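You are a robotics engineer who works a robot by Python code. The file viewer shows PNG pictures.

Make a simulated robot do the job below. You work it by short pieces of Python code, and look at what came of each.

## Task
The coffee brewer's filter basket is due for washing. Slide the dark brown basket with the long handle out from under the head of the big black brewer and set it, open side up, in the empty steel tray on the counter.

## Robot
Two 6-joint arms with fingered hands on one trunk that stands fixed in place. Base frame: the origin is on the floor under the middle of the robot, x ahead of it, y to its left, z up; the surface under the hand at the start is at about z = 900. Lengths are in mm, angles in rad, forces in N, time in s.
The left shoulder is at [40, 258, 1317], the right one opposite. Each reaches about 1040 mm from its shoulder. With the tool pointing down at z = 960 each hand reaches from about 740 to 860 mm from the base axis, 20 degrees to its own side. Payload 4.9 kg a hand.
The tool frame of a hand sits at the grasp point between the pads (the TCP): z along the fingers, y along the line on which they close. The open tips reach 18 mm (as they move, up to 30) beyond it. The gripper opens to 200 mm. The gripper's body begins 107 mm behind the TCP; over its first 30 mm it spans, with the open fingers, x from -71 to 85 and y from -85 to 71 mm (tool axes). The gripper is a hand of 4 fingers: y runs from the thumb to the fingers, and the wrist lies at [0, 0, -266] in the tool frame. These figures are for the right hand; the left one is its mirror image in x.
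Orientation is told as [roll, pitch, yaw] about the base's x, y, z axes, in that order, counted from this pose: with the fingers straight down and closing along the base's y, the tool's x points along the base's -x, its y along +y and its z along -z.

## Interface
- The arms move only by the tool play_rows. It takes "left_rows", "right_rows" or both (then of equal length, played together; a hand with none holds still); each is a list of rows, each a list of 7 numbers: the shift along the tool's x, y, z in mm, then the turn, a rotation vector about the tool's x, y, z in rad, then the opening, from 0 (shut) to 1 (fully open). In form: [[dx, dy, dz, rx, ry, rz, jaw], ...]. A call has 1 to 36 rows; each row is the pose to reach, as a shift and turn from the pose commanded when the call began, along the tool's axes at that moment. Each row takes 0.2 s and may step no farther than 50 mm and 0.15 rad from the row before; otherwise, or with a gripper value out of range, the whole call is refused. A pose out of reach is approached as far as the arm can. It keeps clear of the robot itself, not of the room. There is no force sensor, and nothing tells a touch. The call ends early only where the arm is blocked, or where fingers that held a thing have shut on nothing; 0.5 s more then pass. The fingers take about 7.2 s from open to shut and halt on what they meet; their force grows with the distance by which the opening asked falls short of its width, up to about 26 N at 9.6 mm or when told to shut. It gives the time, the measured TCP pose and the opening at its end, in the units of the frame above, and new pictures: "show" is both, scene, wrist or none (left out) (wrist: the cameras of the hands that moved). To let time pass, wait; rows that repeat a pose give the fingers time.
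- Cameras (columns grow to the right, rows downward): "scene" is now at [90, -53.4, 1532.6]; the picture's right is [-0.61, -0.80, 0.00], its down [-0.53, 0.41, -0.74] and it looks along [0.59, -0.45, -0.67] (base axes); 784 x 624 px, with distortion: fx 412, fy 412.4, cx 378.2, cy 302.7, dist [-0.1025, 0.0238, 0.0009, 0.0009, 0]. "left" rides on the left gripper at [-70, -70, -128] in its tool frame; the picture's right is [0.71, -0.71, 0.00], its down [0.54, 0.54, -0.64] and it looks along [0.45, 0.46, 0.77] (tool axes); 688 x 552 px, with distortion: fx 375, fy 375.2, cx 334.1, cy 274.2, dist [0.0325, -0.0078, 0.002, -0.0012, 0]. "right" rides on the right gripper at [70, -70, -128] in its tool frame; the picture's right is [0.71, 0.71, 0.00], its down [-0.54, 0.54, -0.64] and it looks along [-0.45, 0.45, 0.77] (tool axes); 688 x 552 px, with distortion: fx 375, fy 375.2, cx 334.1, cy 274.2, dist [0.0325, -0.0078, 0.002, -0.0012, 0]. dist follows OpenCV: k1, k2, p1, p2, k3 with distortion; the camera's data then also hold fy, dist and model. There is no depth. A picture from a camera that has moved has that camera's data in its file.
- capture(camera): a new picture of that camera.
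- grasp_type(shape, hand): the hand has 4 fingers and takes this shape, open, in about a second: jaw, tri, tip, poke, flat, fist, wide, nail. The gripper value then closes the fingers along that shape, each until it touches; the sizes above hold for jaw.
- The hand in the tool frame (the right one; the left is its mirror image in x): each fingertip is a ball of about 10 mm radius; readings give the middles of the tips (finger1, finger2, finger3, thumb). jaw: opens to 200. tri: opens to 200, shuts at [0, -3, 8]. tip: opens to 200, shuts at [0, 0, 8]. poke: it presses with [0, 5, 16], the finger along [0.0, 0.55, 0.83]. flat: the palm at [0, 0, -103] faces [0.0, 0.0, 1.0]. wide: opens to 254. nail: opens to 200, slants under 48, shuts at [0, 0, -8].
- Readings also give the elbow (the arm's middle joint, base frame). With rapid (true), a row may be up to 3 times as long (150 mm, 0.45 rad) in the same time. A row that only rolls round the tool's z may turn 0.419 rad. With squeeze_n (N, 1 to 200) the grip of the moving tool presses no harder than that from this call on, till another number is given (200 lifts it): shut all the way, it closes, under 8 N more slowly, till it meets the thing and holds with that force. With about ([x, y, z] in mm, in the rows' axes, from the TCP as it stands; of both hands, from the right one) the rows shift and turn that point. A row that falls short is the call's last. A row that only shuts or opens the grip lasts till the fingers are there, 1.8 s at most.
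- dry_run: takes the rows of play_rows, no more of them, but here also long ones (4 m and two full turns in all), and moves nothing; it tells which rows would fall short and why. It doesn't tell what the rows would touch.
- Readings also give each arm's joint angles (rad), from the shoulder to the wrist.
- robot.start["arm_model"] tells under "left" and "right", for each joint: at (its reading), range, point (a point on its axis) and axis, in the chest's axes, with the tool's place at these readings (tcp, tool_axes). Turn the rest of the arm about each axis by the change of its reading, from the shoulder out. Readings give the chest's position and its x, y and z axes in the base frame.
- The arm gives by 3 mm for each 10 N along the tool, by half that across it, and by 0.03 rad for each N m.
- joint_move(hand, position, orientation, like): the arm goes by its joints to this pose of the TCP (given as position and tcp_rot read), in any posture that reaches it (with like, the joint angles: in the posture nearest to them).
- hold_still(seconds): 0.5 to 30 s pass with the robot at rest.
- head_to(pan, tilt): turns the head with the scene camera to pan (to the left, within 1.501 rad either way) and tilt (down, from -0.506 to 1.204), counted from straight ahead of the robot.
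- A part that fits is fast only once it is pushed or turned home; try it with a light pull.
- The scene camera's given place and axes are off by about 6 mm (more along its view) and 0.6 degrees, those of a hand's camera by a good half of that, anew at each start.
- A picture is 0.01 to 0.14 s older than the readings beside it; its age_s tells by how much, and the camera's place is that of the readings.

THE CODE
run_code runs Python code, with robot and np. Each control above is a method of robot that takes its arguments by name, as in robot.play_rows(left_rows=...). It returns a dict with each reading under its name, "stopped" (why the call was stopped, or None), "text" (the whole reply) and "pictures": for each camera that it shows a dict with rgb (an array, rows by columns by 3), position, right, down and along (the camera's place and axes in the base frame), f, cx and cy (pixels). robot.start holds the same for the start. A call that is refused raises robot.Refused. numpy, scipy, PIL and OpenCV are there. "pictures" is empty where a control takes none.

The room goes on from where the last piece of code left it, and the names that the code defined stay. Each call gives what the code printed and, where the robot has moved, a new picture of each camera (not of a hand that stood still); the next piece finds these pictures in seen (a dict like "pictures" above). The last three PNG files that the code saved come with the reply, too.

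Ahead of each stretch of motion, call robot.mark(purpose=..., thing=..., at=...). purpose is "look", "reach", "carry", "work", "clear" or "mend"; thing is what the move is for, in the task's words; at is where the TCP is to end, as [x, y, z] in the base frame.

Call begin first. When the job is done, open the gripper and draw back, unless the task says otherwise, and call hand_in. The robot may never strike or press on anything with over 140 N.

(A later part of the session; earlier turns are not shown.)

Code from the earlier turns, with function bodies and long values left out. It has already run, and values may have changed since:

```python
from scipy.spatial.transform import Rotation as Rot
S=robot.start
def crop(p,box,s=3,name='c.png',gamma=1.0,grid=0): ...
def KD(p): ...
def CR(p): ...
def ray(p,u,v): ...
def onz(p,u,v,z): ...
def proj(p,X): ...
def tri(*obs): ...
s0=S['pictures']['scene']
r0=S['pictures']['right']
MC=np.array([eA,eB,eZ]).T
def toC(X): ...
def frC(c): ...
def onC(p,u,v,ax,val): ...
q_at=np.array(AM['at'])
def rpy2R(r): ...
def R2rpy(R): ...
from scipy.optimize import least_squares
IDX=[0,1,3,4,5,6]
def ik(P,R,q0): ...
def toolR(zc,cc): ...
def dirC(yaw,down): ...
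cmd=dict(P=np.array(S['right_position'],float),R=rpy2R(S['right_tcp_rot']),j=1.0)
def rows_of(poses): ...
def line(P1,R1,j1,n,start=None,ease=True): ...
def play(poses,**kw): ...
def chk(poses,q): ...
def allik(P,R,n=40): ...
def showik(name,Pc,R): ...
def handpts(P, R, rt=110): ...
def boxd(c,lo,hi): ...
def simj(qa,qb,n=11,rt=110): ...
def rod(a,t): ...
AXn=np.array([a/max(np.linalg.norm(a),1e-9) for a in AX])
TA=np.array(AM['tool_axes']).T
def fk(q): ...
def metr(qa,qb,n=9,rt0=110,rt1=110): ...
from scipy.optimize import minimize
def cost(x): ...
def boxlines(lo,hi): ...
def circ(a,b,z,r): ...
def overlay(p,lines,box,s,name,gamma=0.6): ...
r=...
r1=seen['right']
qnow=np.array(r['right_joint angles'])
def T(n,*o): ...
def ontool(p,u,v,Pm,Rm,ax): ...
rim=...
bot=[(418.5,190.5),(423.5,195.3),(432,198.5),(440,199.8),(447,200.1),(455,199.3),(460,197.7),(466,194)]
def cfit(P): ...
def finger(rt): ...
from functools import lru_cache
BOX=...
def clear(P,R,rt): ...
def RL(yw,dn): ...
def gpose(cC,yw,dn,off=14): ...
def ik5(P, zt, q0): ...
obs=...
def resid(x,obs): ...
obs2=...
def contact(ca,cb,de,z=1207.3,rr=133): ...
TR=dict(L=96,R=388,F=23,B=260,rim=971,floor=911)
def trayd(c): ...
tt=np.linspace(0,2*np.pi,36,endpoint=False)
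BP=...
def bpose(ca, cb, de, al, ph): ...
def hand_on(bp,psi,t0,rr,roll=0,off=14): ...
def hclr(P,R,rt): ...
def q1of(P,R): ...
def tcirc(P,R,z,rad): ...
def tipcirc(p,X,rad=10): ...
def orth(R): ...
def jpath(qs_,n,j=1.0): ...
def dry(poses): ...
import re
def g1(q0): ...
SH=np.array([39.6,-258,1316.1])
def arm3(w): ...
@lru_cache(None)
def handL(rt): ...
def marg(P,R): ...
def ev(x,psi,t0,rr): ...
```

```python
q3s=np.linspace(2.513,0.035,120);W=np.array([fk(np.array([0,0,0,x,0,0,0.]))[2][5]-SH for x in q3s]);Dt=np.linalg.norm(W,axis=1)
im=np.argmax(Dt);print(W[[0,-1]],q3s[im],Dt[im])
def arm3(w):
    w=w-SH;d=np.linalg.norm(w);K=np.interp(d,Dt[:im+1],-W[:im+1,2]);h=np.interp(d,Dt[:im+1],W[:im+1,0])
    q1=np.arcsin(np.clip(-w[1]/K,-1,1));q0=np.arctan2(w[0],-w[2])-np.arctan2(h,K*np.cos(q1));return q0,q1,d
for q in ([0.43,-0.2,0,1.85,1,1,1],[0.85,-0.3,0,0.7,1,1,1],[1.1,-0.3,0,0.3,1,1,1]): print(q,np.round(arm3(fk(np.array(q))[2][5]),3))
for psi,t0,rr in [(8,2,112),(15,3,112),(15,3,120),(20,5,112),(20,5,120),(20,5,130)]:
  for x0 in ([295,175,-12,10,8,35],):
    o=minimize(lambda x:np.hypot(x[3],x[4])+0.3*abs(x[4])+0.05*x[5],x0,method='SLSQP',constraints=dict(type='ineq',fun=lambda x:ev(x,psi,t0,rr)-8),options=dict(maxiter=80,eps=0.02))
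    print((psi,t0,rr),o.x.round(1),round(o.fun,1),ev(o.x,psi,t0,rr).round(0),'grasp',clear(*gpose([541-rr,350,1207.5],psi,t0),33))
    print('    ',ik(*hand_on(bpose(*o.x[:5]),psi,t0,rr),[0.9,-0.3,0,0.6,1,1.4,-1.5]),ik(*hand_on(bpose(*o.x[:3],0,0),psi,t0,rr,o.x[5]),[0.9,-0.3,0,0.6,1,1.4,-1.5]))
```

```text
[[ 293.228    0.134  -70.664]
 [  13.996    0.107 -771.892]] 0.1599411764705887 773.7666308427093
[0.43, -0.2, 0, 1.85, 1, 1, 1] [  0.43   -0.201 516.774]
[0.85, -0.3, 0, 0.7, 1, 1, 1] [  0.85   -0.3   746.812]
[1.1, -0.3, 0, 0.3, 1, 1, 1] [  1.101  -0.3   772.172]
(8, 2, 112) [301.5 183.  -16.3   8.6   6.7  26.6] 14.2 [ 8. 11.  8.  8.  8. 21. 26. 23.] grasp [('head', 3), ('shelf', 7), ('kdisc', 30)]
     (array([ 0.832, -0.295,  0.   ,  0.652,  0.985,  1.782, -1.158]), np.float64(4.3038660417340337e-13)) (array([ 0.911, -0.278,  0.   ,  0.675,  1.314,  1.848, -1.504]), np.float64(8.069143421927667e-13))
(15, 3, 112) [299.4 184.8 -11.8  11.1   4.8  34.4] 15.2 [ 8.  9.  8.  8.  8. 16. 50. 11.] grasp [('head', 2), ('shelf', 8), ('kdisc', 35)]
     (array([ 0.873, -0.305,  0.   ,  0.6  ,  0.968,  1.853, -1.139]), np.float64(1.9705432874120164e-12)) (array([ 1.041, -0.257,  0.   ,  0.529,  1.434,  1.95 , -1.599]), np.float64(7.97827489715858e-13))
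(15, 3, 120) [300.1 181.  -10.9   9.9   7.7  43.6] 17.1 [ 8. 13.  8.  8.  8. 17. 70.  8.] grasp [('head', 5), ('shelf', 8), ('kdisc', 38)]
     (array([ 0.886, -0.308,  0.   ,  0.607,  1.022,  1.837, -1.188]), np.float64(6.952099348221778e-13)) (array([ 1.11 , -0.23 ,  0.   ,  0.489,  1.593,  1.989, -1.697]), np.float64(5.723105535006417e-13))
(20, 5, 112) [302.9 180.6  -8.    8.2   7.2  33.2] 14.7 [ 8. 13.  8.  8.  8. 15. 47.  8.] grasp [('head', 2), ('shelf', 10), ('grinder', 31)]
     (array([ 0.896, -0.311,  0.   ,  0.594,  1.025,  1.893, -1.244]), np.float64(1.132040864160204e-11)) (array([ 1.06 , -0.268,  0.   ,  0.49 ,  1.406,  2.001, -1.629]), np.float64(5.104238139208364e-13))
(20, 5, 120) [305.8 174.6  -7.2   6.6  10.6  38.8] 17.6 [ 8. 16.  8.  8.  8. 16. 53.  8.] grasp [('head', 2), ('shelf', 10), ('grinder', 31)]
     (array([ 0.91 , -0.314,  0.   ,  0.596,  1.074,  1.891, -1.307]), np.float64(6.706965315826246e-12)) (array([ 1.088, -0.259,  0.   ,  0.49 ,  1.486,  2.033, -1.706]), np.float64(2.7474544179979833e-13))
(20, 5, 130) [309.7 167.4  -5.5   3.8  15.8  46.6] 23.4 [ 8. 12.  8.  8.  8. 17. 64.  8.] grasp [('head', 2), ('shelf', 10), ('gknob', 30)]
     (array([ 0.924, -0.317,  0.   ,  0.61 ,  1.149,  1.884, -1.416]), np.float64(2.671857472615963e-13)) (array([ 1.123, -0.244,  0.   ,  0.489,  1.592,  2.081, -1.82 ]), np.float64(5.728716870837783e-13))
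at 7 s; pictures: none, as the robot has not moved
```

```python
Ppre,Rpre=gpose(np.array([424,350,1208])-78*dirC(13,1),12,1)
qpre,e=ik(Ppre,Rpre,[0.43,-0.1,0,1.85,1.4,1.4,-2]);print(qpre,e,marg(Ppre,Rpre),clear(Ppre,Rpre,40))
N=28
def mk(x):
    out=[]
    for i,(P,R,j) in enumerate(line(Ppre,Rpre,0.26,N)):
        s=(1-np.cos(np.pi*(i+1)/N))/2;w1=6.75*s*(1-s)**2;w2=6.75*s*s*(1-s)
        out.append((P+MC@(x[:3]*w1+x[3:6]*w2),Rot.from_rotvec(MC@(x[6:9]*w1+x[9:12]*w2)/200).as_matrix()@R,j))
    return out
def wrist_q(P,R,q):
    q0,q1,d=arm3(P-266*R[:,2]);q=q.copy();q[0],q[1],q[3]=q0,q1,np.interp(d,Dt[:im+1],q3s[:im+1])
    for it in range(6):
        Rc=np.eye(3);J=[]
        for i in (0,1,3,4,5,6):
            if i>=4:J.append(Rc@AXn[i])
            Rc=Rc@rod(AXn[i],q[i]-q_at[i])
        e=Rot.from_matrix(R@(Rc@TA).T).as_rotvec()
        if np.linalg.norm(e)<1e-7:break
        q[4:]+=np.clip(np.linalg.lstsq(np.array(J).T,e,rcond=None)[0],-.4,.4)
    return q
def cons(x):
    q=qnow.copy();c=[]
    for P,R,j in mk(x)[2:-2:2]:
        q=wrist_q(P,R,q);L=handL(int(min(108,15+100*j)));cc=toC(P+L[:,:3]@R.T)
        c+=[(2.78-q[4])*100,(q[1]-g1(q[0])-0.04)*200,(2.47-q[3])*200,min((boxd(cc,*BOX[k])-L[:,3]).min() for k in ('head','shelf','knob'))-9-30*(j-0.26)]
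    return np.array(c)
o=minimize(lambda x:x@x/100,np.zeros(12),method='SLSQP',constraints=dict(type='ineq',fun=cons),options=dict(maxiter=25,eps=0.05))
print(o.x.round(1),cons(o.x).min())
path=mk(o.x);q=qnow.copy()
for i,(P,R,j) in enumerate(path):
    q=wrist_q(P,R,q)
    if i%2: print(toC(P).round(),q.round(2),round(j,2),clear(P,R,min(108,15+100*j))[:2])
print(dry(path))
```

```text
[ 0.402 -0.047  0.     1.86   1.493  1.394 -1.953] 3.1384975455210062e-12 [np.float64(70.92849174858209), np.float64(258.1081063676552)] [('head', 10), ('shelf', 11), ('kdisc', 38)]
[ -27.3  145.5  104.8 -241.8   70.7    4.7 -207.8 -278.6 -310.   -11.
 -109.7  -68.4] -0.003243125734764263
[ 327.   66. 1210.] [-0.07  0.81  0.    2.47  3.07  0.97 -1.97] 0.95 [('knob', 104), ('head', 106)]
[ 320.  107. 1233.] [ 0.47 -0.13  0.    2.31  2.09  2.08 -3.16] 0.89 [('head', 73), ('knob', 83)]
[ 303.  164. 1264.] [ 1.   -0.21  0.    1.56  0.92  2.81 -3.66] 0.84 [('head', 61), ('grinder', 71)]
[ 273.  226. 1291.] [ 1.65 -0.1   0.    0.16  0.92  2.81 -3.45] 0.79 [('grinder', -10), ('gknob', 56)]
[ 229.  281. 1308.] [ 1.54 -0.05  0.    0.16  0.92  2.81 -3.45] 0.74 [('grinder', -16), ('gknob', 46)]
[ 180.  319. 1310.] [ 1.47 -0.04  0.    0.16  0.92  2.81 -3.45] 0.68 [('grinder', -13), ('gknob', 42)]
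[ 139.  338. 1298.] [ 1.45 -0.1   0.    0.16  0.92  2.81 -3.45] 0.63 [('grinder', -13), ('gknob', 54)]
[ 120.  339. 1276.] [ 1.44 -0.18  0.    0.16  0.92  2.81 -3.45] 0.58 [('grinder', -12), ('gknob', 27)]
[ 134.  327. 1252.] [ 1.43 -0.23  0.    0.16  0.51  2.6  -2.98] 0.52 [('grinder', -13), ('gknob', -3)]
[ 182.  308. 1232.] [ 1.4  -0.21  0.    0.16  0.91  2.01 -2.2 ] 0.47 [('grinder', -13), ('gknob', -13)]
[ 252.  289. 1219.] [ 0.86 -0.19  0.    1.09  1.07  1.61 -2.1 ] 0.42 [('grinder', -12), ('gknob', -12)]
[ 326.  274. 1212.] [ 0.59 -0.15  0.    1.55  1.27  1.42 -2.  ] 0.37 [('grinder', -9), ('gknob', 18)]
[ 383.  264. 1210.] [ 0.45 -0.09  0.    1.78  1.43  1.38 -1.96] 0.31 [('head', 4), ('shelf', 11)]
[ 404.  260. 1210.] [ 0.4  -0.05  0.    1.86  1.49  1.39 -1.95] 0.26 [('head', 9), ('shelf', 11)]
right hand would fall short: row 2, 3, 4, 5, 6, 7, 8, 9, 10, 11, 12, 13, 14, 15, 16, 17, 18, 19, 20, 21, 22, 23, 24, 25, 26, 27, 28 (row 2: joint 4 at its end (1 is at the shoulder); short by 11.0 mm and 0.122 rad; another posture of the arm reaches the last pose)
at 7 s; pictures: scene
```

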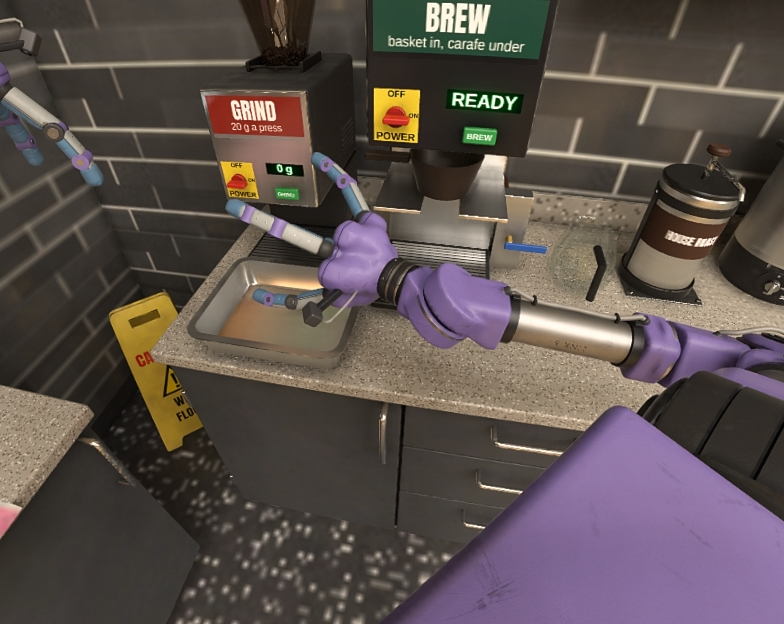

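```python
N=30
Ppre,Rpre=gpose(np.array([421,350,1207])-85*dirC(13,1),11,1)
qpre,e=ik(Ppre,Rpre,qpre);qa,e=ik(cmd['P'],cmd['R'],qnow);print(qa,qpre)
ref=line(Ppre,Rpre,0.26,N);ss=(1-np.cos(np.pi*np.arange(1,N+1)/N))/2
js=np.maximum(0.26,1-0.0275*np.arange(1,N+1))
def qof(x,s):
    q=qa+(qpre-qa)*s;q[IDX]+=x[:6]*6.75*s*(1-s)**2+x[6:]*6.75*s*s*(1-s);return q
def resf(x):
    out=[]
    for i in range(2,N-2,2):
        q=qof(x,ss[i]);P,R,_=fk(q);L=handL(int(min(108,15+100*js[i])));cc=toC(P+L[:,:3]@R.T)
        cl=min((boxd(cc,*BOX[k])-L[:,3]).min() for k in ('head','shelf','knob','grinder','gknob'))
        out+=[*(P-ref[i][0]),*(150*Rot.from_matrix(R@ref[i][1].T).as_rotvec()),2000*max(0,q[4]-2.76),2000*max(0,g1(q[0])+0.05-q[1]),2000*max(0,q[3]-2.46),10*max(0,11+30*(js[i]-0.26)-cl)]
    return np.r_[out,10*x]
o=least_squares(resf,np.zeros(12));print(o.x.round(2))
path=[]
for i in range(N):
    q=qof(o.x,ss[i]);P,R,_=fk(q);path.append((P,orth(R),js[i]))
    if i%2: print(toC(P).round(),(R[:,2]@MC).round(2),q.round(2),round(js[i],2),clear(P,R,min(108,15+100*js[i]))[:2])
print(dry(path))
```

```text
[-0.27   1.151  0.     2.42   2.682  0.55  -1.179] [ 0.389 -0.068  0.     1.876  1.497  1.371 -1.956]
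[-0.09 -0.17  0.08  0.02  0.13 -0.11 -0.1  -0.08  0.2   0.37 -0.16 -0.31]
[ 331.   56. 1201.] [-0.9   0.44  0.04] [-0.27  1.13  0.    2.42  2.67  0.57 -1.2 ] 0.94 [('knob', 112), ('shelf', 113)]
[ 338.   67. 1200.] [-0.86  0.5   0.06] [-0.27  1.05  0.    2.42  2.64  0.62 -1.25] 0.89 [('knob', 101), ('shelf', 102)]
[ 349.   82. 1198.] [-0.81  0.58  0.07] [-0.26  0.94  0.    2.42  2.6   0.69 -1.33] 0.84 [('head', 88), ('knob', 89)]
[ 362.   96. 1195.] [-0.75  0.66  0.08] [-0.25  0.81  0.    2.43  2.56  0.76 -1.45] 0.78 [('head', 75), ('shelf', 76)]
[ 372.  108. 1193.] [-0.68  0.73  0.08] [-0.22  0.66  0.    2.43  2.52  0.83 -1.58] 0.72 [('shelf', 67), ('head', 68)]
[ 379.  118. 1195.] [-0.61  0.79  0.07] [-0.19  0.52  0.    2.42  2.49  0.88 -1.73] 0.67 [('shelf', 60), ('head', 64)]
[ 381.  130. 1199.] [-0.55  0.83  0.07] [-0.13  0.39  0.    2.4   2.45  0.92 -1.87] 0.62 [('shelf', 52), ('head', 56)]
[ 381.  147. 1206.] [-0.48  0.87  0.07] [-0.07  0.28  0.    2.37  2.38  0.95 -1.98] 0.56 [('shelf', 39), ('head', 44)]
[ 381.  169. 1210.] [-0.4   0.91  0.07] [ 0.01  0.18  0.    2.31  2.29  1.   -2.06] 0.5 [('head', 26), ('shelf', 26)]
[ 381.  195. 1211.] [-0.29  0.95  0.05] [ 0.1   0.1   0.    2.23  2.15  1.05 -2.1 ] 0.45 [('head', 10), ('shelf', 16)]
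[ 384.  219. 1209.] [-0.17  0.99  0.02] [ 0.19  0.04  0.    2.13  1.98  1.13 -2.09] 0.4 [('head', 8), ('shelf', 10)]
[ 389.  238. 1207.] [-0.04  1.   -0.  ] [ 0.27 -0.01  0.    2.04  1.81  1.21 -2.05] 0.34 [('shelf', 7), ('head', 10)]
[ 394.  248. 1206.] [ 0.08  1.   -0.02] [ 0.33 -0.04  0.    1.95  1.65  1.29 -2.01] 0.29 [('shelf', 9), ('head', 11)]
[ 398.  253. 1208.] [ 0.16  0.99 -0.02] [ 0.37 -0.06  0.    1.9   1.54  1.35 -1.97] 0.26 [('shelf', 10), ('head', 12)]
[ 399.  253. 1209.] [ 0.19  0.98 -0.02] [ 0.39 -0.07  0.    1.88  1.5   1.37 -1.96] 0.26 [('head', 11), ('shelf', 11)]
every row is in reach
at 7 s; pictures: scene
```

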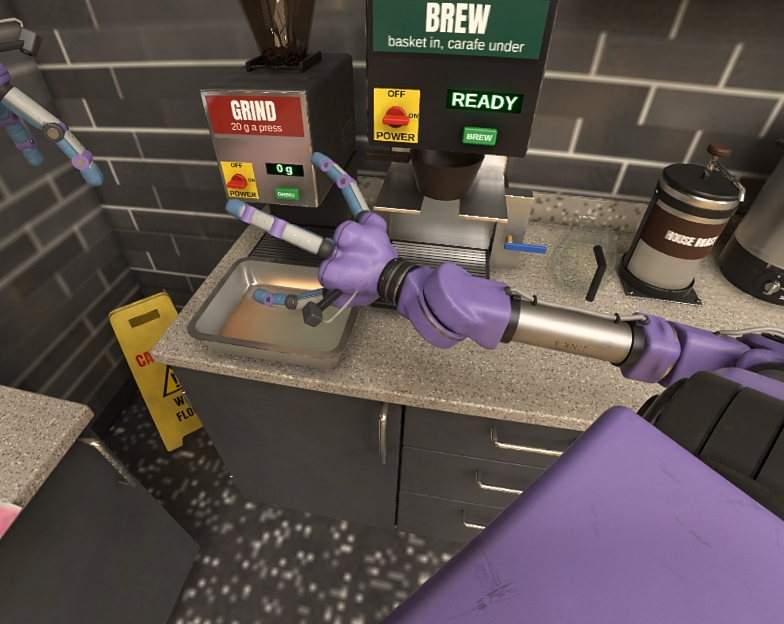

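```python
xapp=o.x.copy();smid=ss[17];n=21
path=[]
for i in range(1,n+1):
    P,R,_=fk(qof(xapp,smid*(1-np.cos(np.pi*i/n))/2));path.append((P,orth(R),1-0.027*i))
robot.mark(purpose='reach',thing='handle of the filter basket',at=[float(x) for x in gpose([424,350,1207],13,1)[0]])
rd1=r
rd2=play(path)
```

```text
stopped None | tcpC [ 379.7  168.9 1210.6] cmdC [ 380.7  169.4 1210.4] rot err [-0.001 -0.003  0.005] w 86.5
tips [[52.2, -0.2, 7.2], [-0.9, 51.3, 7.7], [-52.2, 0.5, 7.9], [-0.5, -50.8, 7.8]] q [0.01, 0.178, 0.0, 2.309, 2.286, 0.991, -2.063]
at 12 s; pictures: scene, right
```

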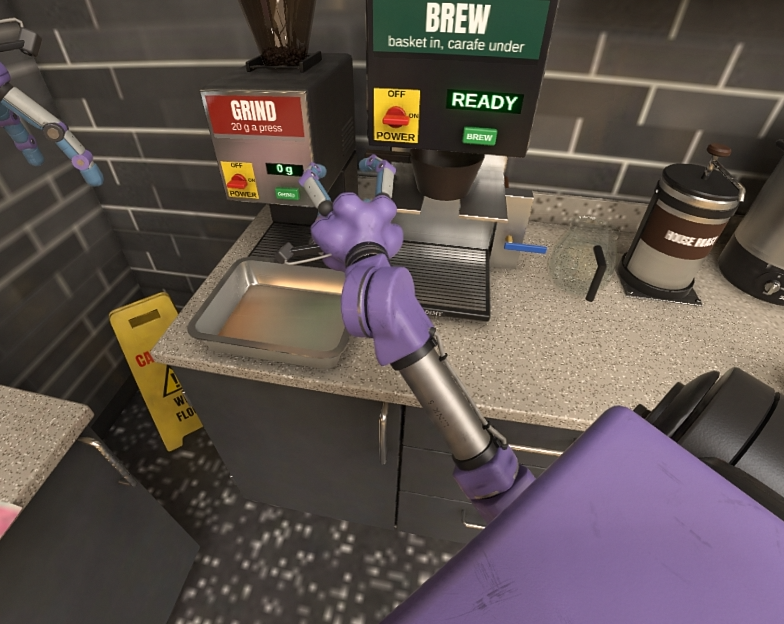

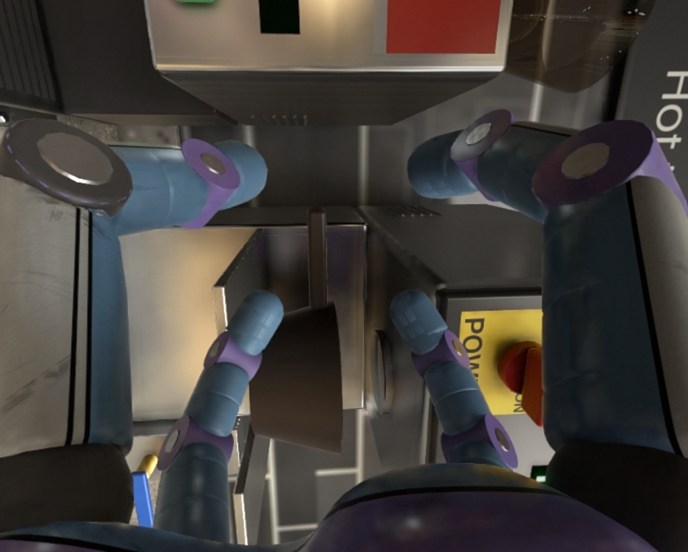

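```python
s2=seen['scene'];r2=seen['right'];qnow=np.array(rd2['right_joint angles'])
crop(r2,(200,190,480,340),5,'a.png',0.55,10)
crop(r2,(140,300,560,530),3,'b.png',0.55,20)
crop(s2,(270,140,420,280),8,'c.png',0.8,10)
```

```text
at 12 s; pictures: a.png, b.png, c.png
```

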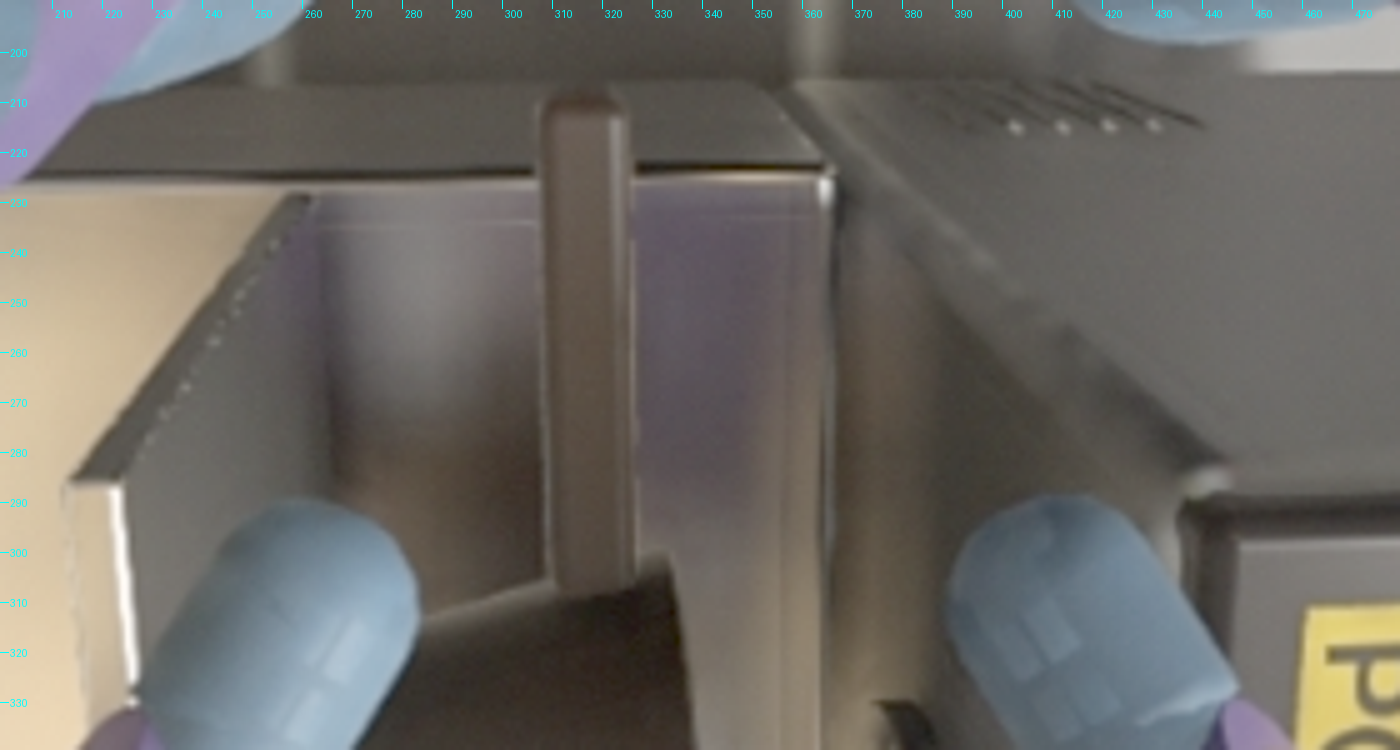

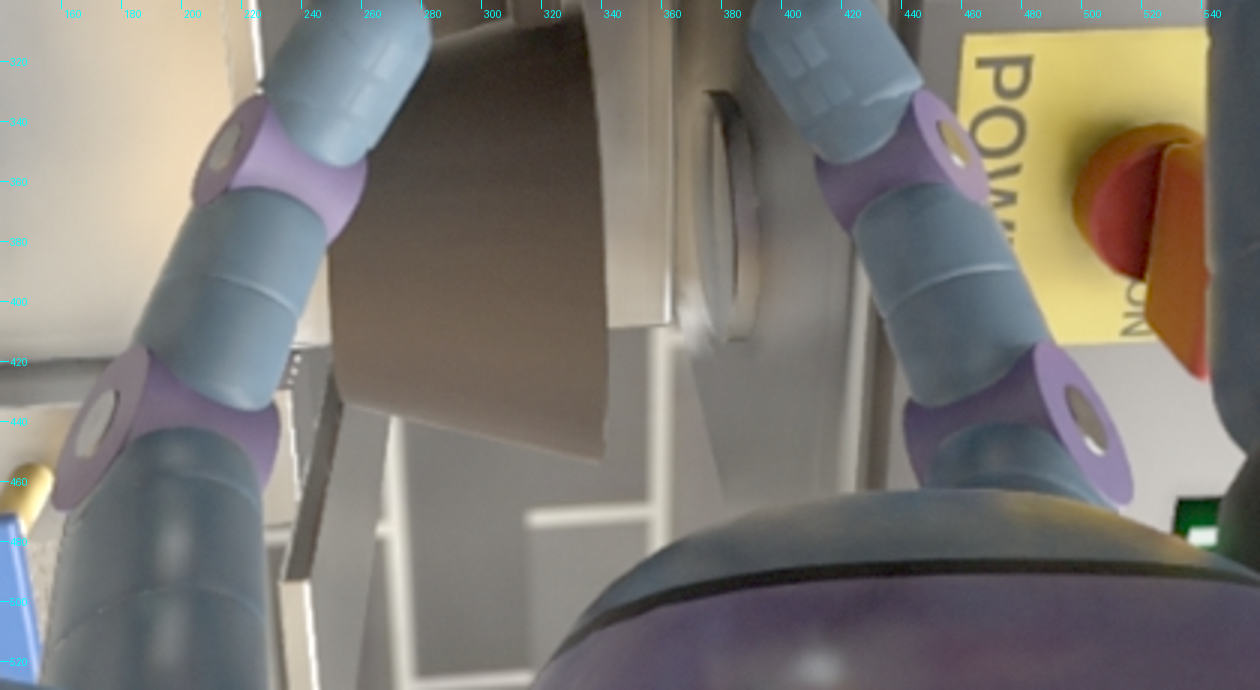

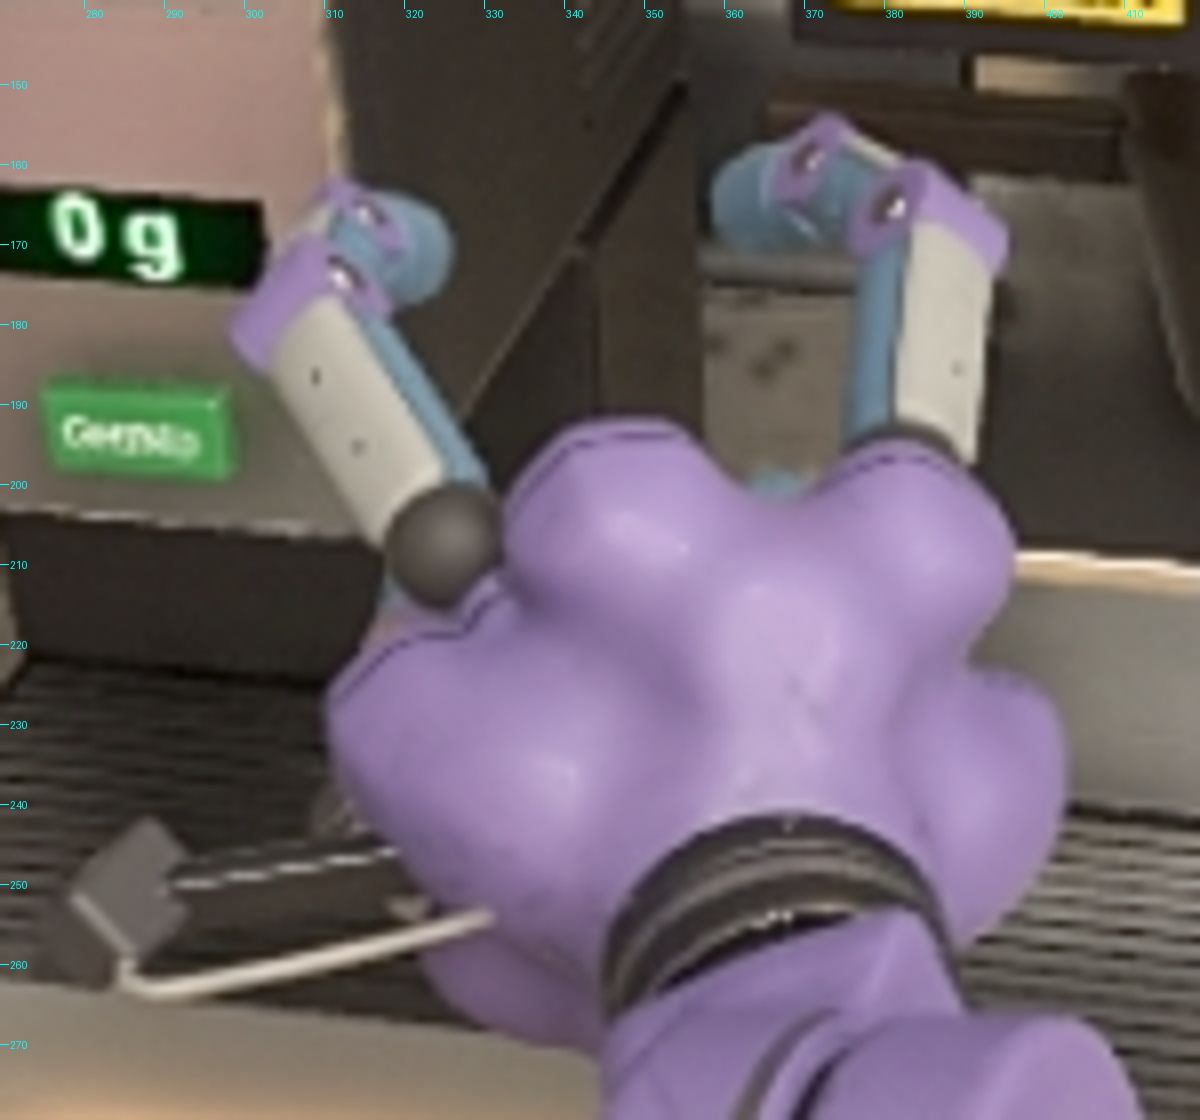

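```python
def pose(rd): return np.array(rd['right_position'],float),rpy2R(rd['right_tcp_rot'])
def fixcam(p,x,kind):
    R=CR(p);d=x[:6] if kind=='s' else x[6:12];Rn=R@Rot.from_rotvec(d[3:]/1000).as_matrix()
    q=dict(p);q.update(position=np.array(p['position'])+R@d[:3],right=Rn[:,0],down=Rn[:,1],along=Rn[:,2]);return q
cams=dict(s=(s0,'s'),r0=(r0,'r'),r1=(r1,'r'),r2=(r2,'r'))
PTS={
'hTopTip':[('s',365,152.3),('r1',330,424.5),('r2',324.5,211)],
'hBotTip':[('s',364.7,158.7),('r1',317,424.5),('r2',307.8,211)],
'hBotRoot':[('s',408,162.2),('r2',310,308.5)],
'shelfFL':[('s',373.2,206),('r1',249.3,469.5),('r0',158.5,393),('r2',223.8,286.3)],
'shelfBL':[('s',391,161),('r1',273,460.5),('r2',262,228.5)],
'slotR':[('s',458.7,213.8),('r2',242.5,493)],
'gTR':[('s',306.5,91),('r1',444,323),('r2',506,67)],
'gBR':[('s',317,206.5),('r1',227.5,324.5),('r2',155,68)],
'gTL':[('s',200,89),('r1',424,171)],'gBL':[('s',227,198.5),('r1',245,166)],
'dispTR':[('s',302.5,164.7),('r1',317.5,306),('r2',300,33.5)],
'redBR':[('s',304,136.5),('r1',369,315),('r2',387,53)],
'labBL':[('s',372.8,139.7),('r2',460.8,311)],'labBR':[('s',417.7,143),('r2',478,414)],
'dripFL':[('s',372,301),('r0',228,260)],'screw':[('s',346.5,247.3),('r0',152,330.3),('r1',121.5,378)],
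'corner':[('s',152,352),('r0',416,378)]}
PTS['labBR']=[('s',417.7,143)];del PTS['labBR']
def tipsW(rd):
    P,R=pose(rd);rt=rd['right_width']/2+9.5;return P+np.array([[rt,0,8],[0,rt,8],[-rt,0,8],[0,-rt,8]])@R.T
KN=[('s',tipsW(S),[(521.5,312),(440,210.5),(389.5,268.5),(553,239.5)],1.5),('s',tipsW(rd1)[[0,1,3]],[(233,206.5),(316.5,158),(258.5,294.8)],1.2),('s',tipsW(rd2)[[0,1]],[(319.3,170.5),(365,164)],1.2),
('r2',tipsW(rd2),[(438,167),(412,311),(260,312),(236,171)],3)]
names=list(PTS);X0=np.array([tri(*[(cams[c][0],u,v) for c,u,v in PTS[n]])[0] for n in names])
def ba(x):
    C={k:fixcam(p,x,kind) for k,(p,kind) in cams.items()};X=x[12:].reshape(-1,3);out=[]
    for n,Xi in zip(names,X):
        for c,u,v in PTS[n]: out+=list((proj(C[c],Xi)[0]-[u,v])/(0.7 if c=='s' else 1.2))
    for c,Xk,uv,sg in KN: out+=list(((proj(C[c],Xk)-uv)/sg).ravel())
    return np.r_[out,x[:12]/[4,4,7,7,7,7,2.2,2.2,3.5,4,4,4]]
sol=least_squares(ba,np.r_[np.zeros(12),X0.ravel()],loss='soft_l1');cal=sol.x[:12];print(cal.round(1))
for n,Xi in zip(names,sol.x[12:].reshape(-1,3)): print(n,toC(Xi).round(1))
print(sol.fun.round(1))
sc=fixcam(s2,cal,'s');r2c=fixcam(r2,cal,'r');r1c=fixcam(r1,cal,'r');r0c=fixcam(r0,cal,'r')
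def hub(p,rd,u,v,ax,val):
    P,R=pose(rd);o,d=ray(p,u,v);o=(o-P)@R;d=d@R;return (o+d*(val-o[ax])/d[ax]).round(1)
print('f2',hub(r2c,rd2,457,347,0,10),hub(r2c,rd2,502,440,0,11),'open',hub(r1c,rd1,504,392,0,10),hub(r1c,rd1,521,462,0,11))
print('f3',hub(r2c,rd2,216,348,1,-10),hub(r2c,rd2,171,441,1,-11),'open',hub(r1c,rd1,173,391,1,-10),hub(r1c,rd1,152,465,1,-11))
print('f1',hub(r2c,rd2,478,134,1,-10),hub(r2c,rd2,585,161,1,-11),'open',hub(r1c,rd1,618,35,1,-10),hub(r1c,rd1,662,133,1,-11))
print('th',hub(r2c,rd2,212,163,0,10),hub(r2c,rd2,75,158,0,11),'open',hub(r1c,rd1,49,39,0,10),hub(r1c,rd1,15,138,0,11))
```

```text
[-1.6  4.4 11.1  3.6 -2.8 -0.4  0.2 -0.8  4.6 -2.1 -4.9  1.8]
hTopTip [ 378.3  332.9 1212.2]
hBotTip [ 377.9  333.1 1198.6]
hBotRoot [ 464.9  332.5 1198.4]
shelfFL [ 413.   241.6 1145.8]
shelfBL [ 412.   456.5 1145.1]
slotR [ 572.9  244.  1146. ]
gTR [ 280.1  292.2 1333.5]
gBR [ 282.6  292.9 1104.5]
gTL [  76.8  290.2 1334.1]
gBL [  74.9  293.8 1105.1]
dispTR [ 263.   288.7 1196.8]
redBR [ 272.5  290.1 1252.4]
labBL [ 420.8  210.  1283.5]
dripFL [415.  211.5 934.7]
screw [315.4 406.8 939.2]
corner [ -2.9   4.4 905.2]
[ -0.5  -0.1   0.1   0.7  -0.1  -0.2  -0.1   0.2  -0.1   0.6   0.2  -0.4
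   0.2   0.3   0.2  -0.2  -0.5   0.    0.3  -0.   -0.3   0.1  -0.3   0.3
   0.8   0.9   0.1  -0.2   0.5  -0.5  -0.   -0.2  -0.1   0.1  -4.   -0.1
   0.3  -0.1  -0.3   0.6  -0.1   0.   -0.3  -0.2   0.2   0.1   0.1  -0.
  -0.   -0.1  -0.1   0.1   0.1   0.2  -0.3  -0.1  -0.5  -0.5   0.2   0.4
   0.1  -0.    0.1  -0.2  -0.1   0.1   0.1   0.    0.   -0.   -0.1  -0.2
   0.1  -0.3   3.8  -4.    0.4   2.2 -13.8  -0.4  -0.1  -0.3   0.1  -0.5
   1.5   0.1 -32.6  38.5  34.7 -38.7  -0.4   0.6   1.3  -0.3   0.6   1.3
   0.4  -0.7  -0.5  -0.2  -0.6   0.5   0.1   0.4   0.   -0.3   0.7  -0.5
  -0.1  -0.8  -0.4   1.1   1.6   0.5  -0.4  -0.1   0.1  -0.4   1.3  -0.5
  -1.2   0.5]
f2 [ 10.   68.4 -11.7] [ 11.   80.4 -51.1] open [ 10.  108.1 -17.2] [ 11.   93.2 -55.4]
f3 [-69.7 -10.  -11.3] [-82.5 -11.  -50.6] open [-100.   -10.   -20.2] [-89.2 -11.  -57.8]
f1 [ 69.4 -10.   -9.8] [ 81.  -11.  -49.9] open [104.4 -10.  -18. ] [ 91. -11. -57.]
th [ 10.  -61.9 -17.8] [ 11.  -83.5 -51.8] open [  10. -104.  -19.] [ 11.  -89.8 -56.3]
at 12 s; pictures: none, as the robot has not moved
```

```python
PTS['screw']=[('s',346.5,247.3),('r0',152,330.3)];PTS['gTR']=PTS['gTR'][1:]+[('s',309,91)]
KN[0]=('s',tipsW(S),[(521.5,312),(389.5,268.5),(440,210.5),(553,239.5)],1.5)
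X0=np.array([tri(*[(cams[c][0],u,v) for c,u,v in PTS[n]])[0] for n in names])
sol=least_squares(ba,np.r_[np.zeros(12),X0.ravel()],loss='soft_l1');cal=sol.x[:12];print(cal.round(1),np.abs(sol.fun).max())
Cov=np.linalg.inv(sol.jac.T@sol.jac)
for i,(n,Xi) in enumerate(zip(names,sol.x[12:].reshape(-1,3))): print(n,toC(Xi).round(1),np.sqrt(np.diag(MC.T@Cov[12+3*i:15+3*i,12+3*i:15+3*i]@MC)).round(1))
sc=fixcam(s2,cal,'s');r2c=fixcam(r2,cal,'r');r1c=fixcam(r1,cal,'r');r0c=fixcam(r0,cal,'r')
print('head bottom at column',onC(r2c,366.5,230,1,457).round(1),onC(r1c,368.5,462,1,457).round(1))
print('head front bottom',[onC(r2c,*uv,1,b).round(1) for uv in [(434.5,293),(420,460)] for b in (212,220)])
print('head side',[onC(r2c,460,v,1,b).round(1) for v,b in [(288,214),(297,210)]])
print('head front in scene',[onC(sc,*uv,1,212).round(1) for uv in [(368.5,145),(525,157),(528,150)]])
print('handle top',[toC(onz(sc,*uv,1212.3))[:2].round(1) for uv in [(365,152.2),(366.5,149),(408,155.3),(408,151.8)]])
for z in (1218,1221,1224): print(z,cfit(np.array([toC(onz(sc,*uv,z))[:2] for uv in rim])))
print('bot',cfit(np.array([toC(onz(sc,*uv,1146))[:2] for uv in bot])))
print('rim r2',onC(r2c,333.5,300,1,360),onC(r2c,340,453,1,295))
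mp={id(s0):sc,id(r0):r0c,id(r1):r1c}
s=least_squares(resid,[965,96,383,22,265],args=([(mp[id(p)],k,u) for p,k,u in obs],));print('rim',s.x,s.fun.round(1))
s=least_squares(resid,[915,96,383,22,265],args=([(mp[id(p)],k,u) for p,k,u in obs2],));print('floor',s.x,s.fun.round(1))
T('knob tip',(sc,409,123),(r2c,541,425))
```

```text
[ 1.8  2.6 11.1  0.8 -7.7 -1.  -0.2 -0.4  4.4 -0.2 -3.6  2.3] 7.650646214011659
hTopTip [ 377.9  331.  1212.2] [1.  3.6 1. ]
hBotTip [ 377.6  331.1 1198.6] [0.9 3.7 1. ]
hBotRoot [ 464.2  331.  1198.3] [1.2 3.2 1.2]
shelfFL [ 412.8  241.2 1145.7] [0.6 1.8 1. ]
shelfBL [ 411.2  452.7 1145.6] [1.2 6.5 1.7]
slotR [ 572.2  243.7 1146. ] [1.6 1.9 1.2]
gTR [ 280.1  291.2 1333.3] [1.3 2.5 1.1]
gBR [ 283.1  289.6 1105.5] [1.8 6.  2.4]
gTL [  76.9  288.9 1334.2] [3.2 4.  1.4]
gBL [  74.6  292.5 1105.4] [5.2 6.7 3. ]
dispTR [ 263.1  287.  1196.9] [1.6 4.1 1. ]
redBR [ 272.5  288.8 1252.3] [1.3 3.2 0.9]
labBL [ 420.7  209.7 1283.3] [0.9 1.7 0.9]
dripFL [413.9 212.3 932.5] [2.4 4.3 5.1]
screw [298.7 430.7 911.1] [4.5 8.6 7.2]
corner [ -5.9   4.1 902.9] [6.  3.2 5.7]
head bottom at column [ 416.   457.  1267.4] [ 415.5  457.  1268.3]
head front bottom [array([ 410.4,  212. , 1268.3]), array([ 413.3,  220. , 1271.2]), array([ 522.8,  212. , 1266.4]), array([ 530.3,  220. , 1269.2])]
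head side [array([ 408.5,  214. , 1283.5]), array([ 412.4,  210. , 1282.3])]
head front in scene [array([ 412.9,  212. , 1273.1]), array([ 661.8,  212. , 1274.4]), array([ 664. ,  212. , 1285.9])]
handle top [array([378.6, 330.9]), array([377.9, 347.7]), array([463.5, 331.2]), array([460.9, 348.8])]
1218 (array([535. , 348.6,  69.9]), np.float64(1.7))
1221 (array([535.3, 340.9,  69.2]), np.float64(1.7))
1224 (array([535.5, 333.2,  68.5]), np.float64(1.7))
bot (array([534.7, 339. ,  50. ]), np.float64(0.5))
rim r2 [ 467.57   360.    1221.183] [ 588.131  295.    1222.018]
rim [966.58   91.454 385.243  25.202 264.099] [-0.2  1.4  1.7 -2.2 -0.9  1.4 -2.  -0.1  0.5 -2.7 -0.1  1.6 -1.5 -1.1
 -1.3 -0.9 -2.   1.7  0.7  2.5 -1.6 -1.3  0.5  2.1  2.1  0.9 -0.4  1.4]
floor [905.4   108.073 383.     22.    249.406] [ 0.5 -0.2  0.9 -2.6 -1.   2.5 -0.4 -0.1 -0.7 -0.4  0.8  0.7]
knob tip [ 480.2  185.6 1322.4] [1.6 1.6]
at 12 s; pictures: none, as the robot has not moved
```

```python
def finger(rt):
    L=np.array([60.5,41,26.]);base=np.array([55,-105.])
    def pts(x):
        a=np.array([x[0],x[0]-x[1],x[0]-1.5*x[1]]);return base+np.r_[[[0,0]],np.cumsum(np.c_[L*np.sin(a),L*np.cos(a)],0)]
    return pts(least_squares(lambda x:pts(x)[-1]-[rt,8],[0.3,0.7]).x)
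for rt in (110,52,33,28,24): print(rt,finger(rt).round(1).tolist())
@lru_cache(None)
def handL(rt):
    F=finger(rt);L=[]
    for u in ([1,0],[0,1],[-1,0],[0,-1]):
        for k,(n,ra,rb) in enumerate([(9,12,11),(6,11,10.5),(4,10.5,10)]):
            for t in np.linspace(0,1,n):
                p=F[k]+(F[k+1]-F[k])*t; L.append([u[0]*p[0],u[1]*p[0],p[1],ra+(rb-ra)*t])
    for t in np.linspace(0,2*np.pi,40,endpoint=False):
        for rr,z in ((58,-115),(57,-130),(50,-145),(40,-158)): L.append([rr*np.cos(t),rr*np.sin(t),z,10])
    L+=[[74,-74,-137,20],[0,0,-190,35],[0,0,-240,50],[0,0,-266,62]]
    return np.array(L)
TR.update(L=91.5,R=385,F=25,B=264,rim=966.5,floor=905.5)
BOX=dict(head=([409,211,1267.5],[665,650,1650]),knob=([438,184,1314],[483,215,1332]),kdisc=([442,200,1303],[478,215,1342]),btn=([560,200,1288],[618,215,1318]),shelf=([412,241,1139],[663,600,1145.8]),grinder=([74,289,1104],[283,640,1335]),gknob=([95,260,1130],[255,300,1175]),counter=([-6,0,0],[1500,700,904]),drip=([412,208,900],[664,600,938]))
def clear(P,R,rt):
    L=handL(int(round(rt)));cc=toC(P+L[:,:3]@R.T)
    cl={k:round(float((boxd(cc,*v)-L[:,3]).min()),1) for k,v in BOX.items()}
    return sorted(cl.items(),key=lambda x:x[1])[:3]
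def gpose(cC,yw,dn,off=8): R=RL(yw,dn); return frC(cC)-off*R[:,2],R
def hand_on(bp,psi,t0,rr,roll=0,off=8):
    o,Rb=bp;Rg=Rot.from_euler('x',-roll,degrees=True).as_matrix()@MC.T@RL(psi,t0)
    c=o+Rb@np.array([-rr,0,59.6]);R=MC@Rb@Rg;return frC(c)-off*R[:,2],R
BP=np.vstack([np.c_[(50+19.3*h/76)*np.cos(tt),(50+19.3*h/76)*np.sin(tt),h+0*tt] for h in (0,20,40,55,66,76)]+[[[-158,y,z] for y in (-8.5,8.5) for z in (52,66)]])
for psi,t0,rr in [(8,1.5,112),(8,1.5,120),(8,1.5,130),(14,1.5,112),(14,1.5,120),(14,1.5,130),(19,1.5,112),(19,1.5,120)]:
    o=minimize(lambda x:np.hypot(x[3],x[4])+0.3*abs(x[4])+0.05*x[5],[298,178,-12,10,8,38],method='SLSQP',constraints=dict(type='ineq',fun=lambda x:ev(x,psi,t0,rr)-8),options=dict(maxiter=80,eps=0.02))
    print((psi,t0,rr),o.x.round(1),round(o.fun,1),ev(o.x,psi,t0,rr).round(0),'grasp',clear(*gpose([536-rr,339,1205.4],psi,t0),28))
```

```text
110 [[55.0, -105.0], [90.3, -55.9], [104.5, -17.4], [110.0, 8.0]]
52 [[55.0, -105.0], [81.7, -50.7], [68.9, -11.8], [52.0, 8.0]]
33 [[55.0, -105.0], [70.3, -46.5], [52.0, -9.7], [33.0, 8.0]]
28 [[55.0, -105.0], [66.6, -45.6], [47.3, -9.5], [28.0, 8.0]]
24 [[55.0, -105.0], [63.5, -45.1], [43.3, -9.4], [24.0, 8.0]]
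(8, 1.5, 112) [301.5 187.3 -13.7   7.2   5.4  22.5] 11.8 [ 8. 11.  8.  8.  8. 21. 17. 26.] grasp [('head', -8.4), ('shelf', 2.9), ('kdisc', 32.8)]
(8, 1.5, 120) [300.  185.9 -13.2   8.1   7.4  37.4] 15.1 [ 8. 12.  8.  8.  8. 22. 44. 29.] grasp [('head', -8.1), ('shelf', 2.9), ('kdisc', 35.9)]
(8, 1.5, 130) [297.6 186.1 -12.4  10.    7.7  60.2] 17.9 [  8.  12.   8.   8.   8.  21. 118.   8.] grasp [('head', -5.7), ('shelf', 2.9), ('kdisc', 40.5)]
(14, 1.5, 112) [298.3 189.3  -9.9  10.1   4.3  32.2] 13.9 [ 8.  9.  8.  8.  8. 17. 38. 18.] grasp [('head', -6.3), ('shelf', 2.9), ('kdisc', 38.0)]
(14, 1.5, 120) [298.9 184.   -9.4   9.1   8.3  54.3] 17.5 [ 8. 14.  8.  8.  8. 18. 95.  8.] grasp [('head', -3.8), ('shelf', 2.9), ('gknob', 35.5)]
(14, 1.5, 130) [305.5 173.4  -8.3   4.8  15.   59.5] 23.2 [  8.  14.   8.   8.   8.  21. 100.   8.] grasp [('head', -0.0), ('shelf', 2.9), ('gknob', 31.9)]
(19, 1.5, 112) [298.  187.8  -6.6  10.6   5.3  39.8] 15.4 [ 8. 11.  8.  8.  8. 15. 56.  9.] grasp [('head', -2.8), ('shelf', 2.9), ('gknob', 27.6)]
(19, 1.5, 120) [302.2 178.   -6.    7.2  11.3  48.7] 19.2 [ 8. 17.  8.  8.  8. 16. 70.  8.] grasp [('head', 0.6), ('shelf', 2.9), ('gknob', 24.3)]
at 12 s; pictures: none, as the robot has not moved
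```

```python
def ev1(x,psi,t0,rr):
    b1=bpose(*x[:5]);b2=bpose(*x[:3],0,0);h1=hand_on(b1,psi,t0,rr)
    return np.array([trayd(b1[0]+BP@b1[1].T).min(),trayd(b2[0]+BP@b2[1].T).min(),hclr(*h1,26),*marg(*h1)])
for psi,t0,rr in [(14,1.2,136),(17,1.2,131),(20,1.2,126),(20,1.2,131),(23,1.2,120),(26,1.2,114)]:
    print((psi,t0,rr),'grasp',clear(*gpose([536-rr,339,1205.4],psi,t0),28))
    for m in (8,12):
        o=minimize(lambda x:np.hypot(x[3],x[4])+0.3*abs(x[4]),[298,178,-6,10,10],method='SLSQP',constraints=dict(type='ineq',fun=lambda x:ev1(x,psi,t0,rr)-[m-2,m-2,m,5,5]),options=dict(maxiter=80,eps=0.02))
        print('    ',m,o.x.round(1),round(np.hypot(*o.x[3:5]),1),ev1(o.x,psi,t0,rr).round(0))
```

```text
(14, 1.2, 136) grasp [('shelf', 2.6), ('head', 2.9), ('gknob', 30.1)]
     8 [296.9 191.4  -7.5  13.2   4.6] 14.0 [ 6.  7.  8.  5. 17.]
     12 [288.5 187.5  -8.2  15.4   5.2] 16.2 [10. 11. 12.  5. 16.]
(17, 1.2, 131) grasp [('shelf', 2.6), ('head', 2.9), ('gknob', 24.9)]
     8 [297.1 191.8  -6.   13.3   3.9] 13.9 [ 6.  7.  8.  5. 15.]
     12 [292.3 184.2  -6.6  13.5   7.2] 15.3 [10. 14. 12.  5. 16.]
(20, 1.2, 126) grasp [('shelf', 2.6), ('head', 2.9), ('gknob', 20.3)]
     8 [297.4 191.4  -4.4  13.1   3.8] 13.7 [ 6.  8.  8.  5. 14.]
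     12 [292.6 184.3  -5.1  13.5   6.6] 15.0 [10. 14. 12.  5. 15.]
(20, 1.2, 131) grasp [('shelf', 2.6), ('head', 2.9), ('gknob', 19.8)]
     8 [297.4 190.2  -4.   13.1   4.6] 13.9 [ 6.  9.  8.  5. 13.]
     12 [288.7 187.3  -4.7  15.6   4.3] 16.2 [10. 11. 12.  5. 12.]
(23, 1.2, 120) grasp [('shelf', 2.6), ('head', 2.9), ('gknob', 17.0)]
     8 [297.9 190.9  -2.8  12.7   3.7] 13.2 [ 6.  8.  8.  5. 13.]
     12 [292.5 184.9  -3.6  13.7   5.7] 14.8 [10. 13. 12.  5. 14.]
(26, 1.2, 114) grasp [('shelf', 2.6), ('head', 2.9), ('grinder', 14.4)]
     8 [298.4 191.6  -1.   12.4   2.6] 12.6 [ 6.  7.  8.  5. 12.]
     12 [292.1 186.5  -1.9  14.2   3.9] 14.7 [10. 12. 12.  5. 12.]
at 12 s; pictures: none, as the robot has not moved
```

```python
PSI,T0,RR=17,1.3,130
cG=np.array([536-RR,339.5,1205.4]);PG,RG=gpose(cG,PSI,T0)
Pp,Rp=gpose(cG-78*dirC(15,T0),14,T0)
n=14
path=line(Pp,Rp,0.185,n);j0=cmd['j']
path=[(P+MC@np.array([-6,6,0])*np.sin(np.pi*(1-np.cos(np.pi*(i+1)/n))/2),R,max(0.185,j0-0.027*(i+1))) for i,(P,R,j) in enumerate(path)]
q=qnow.copy()
for P,R,j in path:
    q=wrist_q(P,R,q);print(toC(P).round(),q.round(2),round(j,2),clear(P,R,12+100*j)[:2])
print(dry(path))
def bp(c,de): return np.array(c,float),Rot.from_euler('z',de,degrees=True).as_matrix()
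td=bpose(292.3,184.2,-6.6,13.5,7.2)
keys=[bp([536,339,1146],0),bp([536,280,1147],-5),bp([536,220,1147],-14),bp([536,155,1147],-26),bp([480,152,1080],-23),bp([400,165,1020],-17),(td[0]+[0,0,80],td[1]),td]
print(dry(path+[(*hand_on(k,PSI,T0,RR),0.185) for k in keys]))
```

```text
[ 380.  171. 1210.] [ 0.02  0.17  0.    2.3   2.27  1.   -2.07] 0.41 [('head', 17.8), ('kdisc', 40.3)]
[ 380.  175. 1210.] [ 0.03  0.14  0.    2.29  2.24  1.   -2.08] 0.38 [('head', 17.6), ('kdisc', 41.3)]
[ 379.  181. 1210.] [ 0.06  0.09  0.    2.26  2.19  1.01 -2.09] 0.35 [('head', 16.5), ('shelf', 41.1)]
[ 378.  189. 1210.] [ 0.1   0.04  0.    2.23  2.12  1.02 -2.09] 0.33 [('head', 13.8), ('shelf', 37.5)]
[ 377.  199. 1210.] [ 0.14 -0.    0.    2.18  2.02  1.04 -2.08] 0.3 [('head', 11.0), ('shelf', 33.5)]
[ 376.  209. 1209.] [ 0.18 -0.04  0.    2.13  1.92  1.07 -2.05] 0.27 [('head', 8.6), ('shelf', 29.7)]
[ 376.  219. 1209.] [ 0.23 -0.07  0.    2.07  1.81  1.12 -2.02] 0.24 [('head', 8.4), ('shelf', 26.2)]
[ 377.  228. 1209.] [ 0.28 -0.09  0.    2.01  1.71  1.17 -1.99] 0.22 [('head', 7.6), ('shelf', 22.8)]
[ 378.  236. 1208.] [ 0.32 -0.1   0.    1.95  1.62  1.22 -1.97] 0.19 [('head', 7.4), ('shelf', 20.9)]
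[ 380.  243. 1208.] [ 0.36 -0.11  0.    1.9   1.54  1.28 -1.95] 0.18 [('head', 6.2), ('shelf', 19.2)]
[ 382.  249. 1208.] [ 0.4  -0.11  0.    1.85  1.48  1.33 -1.93] 0.18 [('head', 4.8), ('shelf', 17.8)]
[ 383.  253. 1208.] [ 0.42 -0.11  0.    1.82  1.43  1.37 -1.93] 0.18 [('head', 3.7), ('shelf', 17.1)]
[ 384.  256. 1207.] [ 0.44 -0.11  0.    1.79  1.41  1.4  -1.92] 0.18 [('head', 3.2), ('shelf', 16.4)]
[ 384.  256. 1207.] [ 0.45 -0.11  0.    1.79  1.4   1.41 -1.92] 0.18 [('head', 3.1), ('shelf', 16.2)]
every row is in reach
right hand would fall short: row 20, 21, 22 (row 20: the arm would meet the robot's body; short by 87.0 mm and 0.087 rad; another posture of the arm reaches the last pose)
at 12 s; pictures: scene
```

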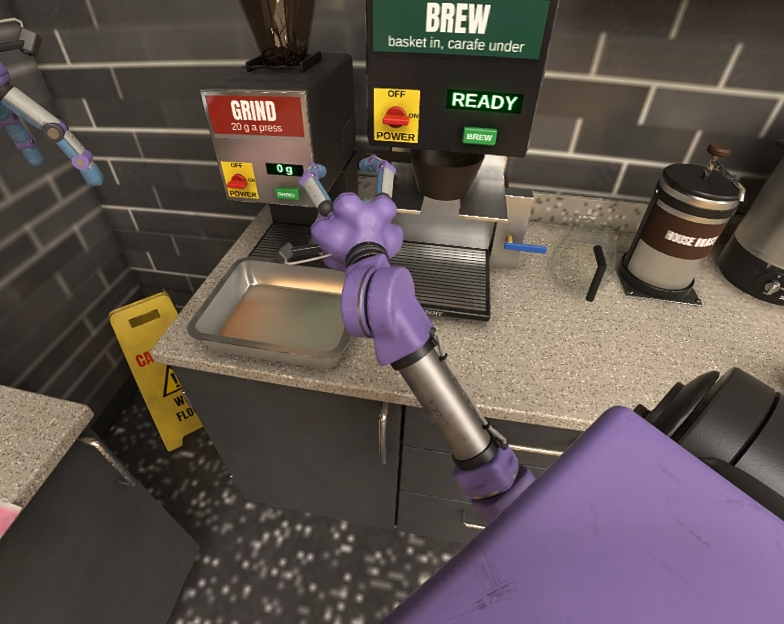

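```python
def kinfo(keys):
    q=np.array([0.5,0,0,1.6,1.4,1.4,-1.8])
    for k in keys:
        P,R=hand_on(k,PSI,T0,RR);q=wrist_q(P,R,q);print(k[0].round(),q.round(2),np.round(marg(P,R)),'wr',toC(P-266*R[:,2]).round(),clear(P,R,24)[:2])
kinfo(keys)
keys=[bp([536,339,1146],0),bp([536,280,1147],-6),bp([536,220,1147],-17),bp([536,158,1147],-29),bp([485,158,1080],-28),bp([405,178,1020],-19),(td[0]+[4,0,78],td[1]),td]
kinfo(keys)
print(dry(path+[(*hand_on(k,PSI,T0,RR),0.185) for k in keys]))
```

```text
[ 536.  339. 1146.] [ 0.55  0.07  0.    1.61  1.49  1.46 -1.85] [154. 191.] wr [ 326.   77. 1212.] [('head', 3.6), ('shelf', 5.1)]
[ 536.  280. 1147.] [ 0.53 -0.04  0.    1.65  1.29  1.55 -1.89] [ 93. 201.] wr [ 304.   37. 1213.] [('head', 3.8), ('shelf', 10.8)]
[ 536.  220. 1147.] [ 0.56 -0.14  0.    1.6   1.03  1.71 -1.9 ] [ 50. 186.] wr [ 269.   17. 1213.] [('head', 13.4), ('shelf', 26.5)]
[ 536.  155. 1147.] [ 0.62 -0.19  0.    1.49  0.74  1.98 -1.97] [ 33. 160.] wr [ 232.   12. 1213.] [('head', 27.6), ('shelf', 34.8)]
[ 480.  152. 1080.] [ 0.62 -0.25  0.    1.28  0.71  1.98 -1.78] [  3. 115.] wr [ 184.   -7. 1146.] [('shelf', 53.0), ('gknob', 67.6)]
[ 400.  165. 1020.] [ 0.74 -0.29  0.    0.93  0.73  1.97 -1.54] [-1. 53.] wr [ 123.  -24. 1086.] [('gknob', 46.5), ('grinder', 66.5)]
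[294. 185. 999.] [ 0.87 -0.34  0.    0.83  1.01  1.81 -1.34] [-10.  40.] wr [  82.  -41. 1144.] [('gknob', 39.8), ('grinder', 63.0)]
[294. 185. 919.] [ 0.88 -0.32  0.    0.62  1.02  1.79 -1.12] [ 4. 18.] wr [  82.  -41. 1064.] [('counter', 51.3), ('gknob', 86.6)]
[ 536.  339. 1146.] [ 0.55  0.07  0.    1.61  1.49  1.46 -1.85] [154. 191.] wr [ 326.   77. 1212.] [('head', 3.6), ('shelf', 5.1)]
[ 536.  280. 1147.] [ 0.54 -0.04  0.    1.63  1.28  1.57 -1.88] [ 96. 195.] wr [ 300.   41. 1213.] [('head', 3.8), ('shelf', 10.1)]
[ 536.  220. 1147.] [ 0.6  -0.12  0.    1.53  0.99  1.78 -1.9 ] [ 65. 170.] wr [ 259.   31. 1213.] [('head', 11.0), ('shelf', 23.6)]
[ 536.  158. 1147.] [ 0.66 -0.16  0.    1.42  0.71  2.06 -1.99] [ 56. 143.] wr [ 225.   31. 1213.] [('head', 25.4), ('shelf', 29.6)]
[ 485.  158. 1080.] [ 0.7  -0.2   0.    1.17  0.67  2.12 -1.82] [41. 93.] wr [ 177.   25. 1146.] [('shelf', 36.1), ('gknob', 49.5)]
[ 405.  178. 1020.] [ 0.79 -0.25  0.    0.85  0.74  2.01 -1.53] [23. 42.] wr [ 121.   -1. 1086.] [('gknob', 29.6), ('grinder', 48.9)]
[298. 185. 997.] [ 0.85 -0.34  0.    0.86  1.01  1.8  -1.34] [-12.  44.] wr [  86.  -41. 1142.] [('gknob', 40.5), ('grinder', 63.0)]
[294. 185. 919.] [ 0.88 -0.32  0.    0.62  1.02  1.79 -1.12] [ 4. 18.] wr [  82.  -41. 1064.] [('counter', 51.3), ('gknob', 86.6)]
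right hand would fall short: row 21, 22 (row 21: the arm would meet the robot's body; short by 37.0 mm and 0.14 rad; another posture of the arm reaches the last pose)
at 12 s; pictures: scene
```

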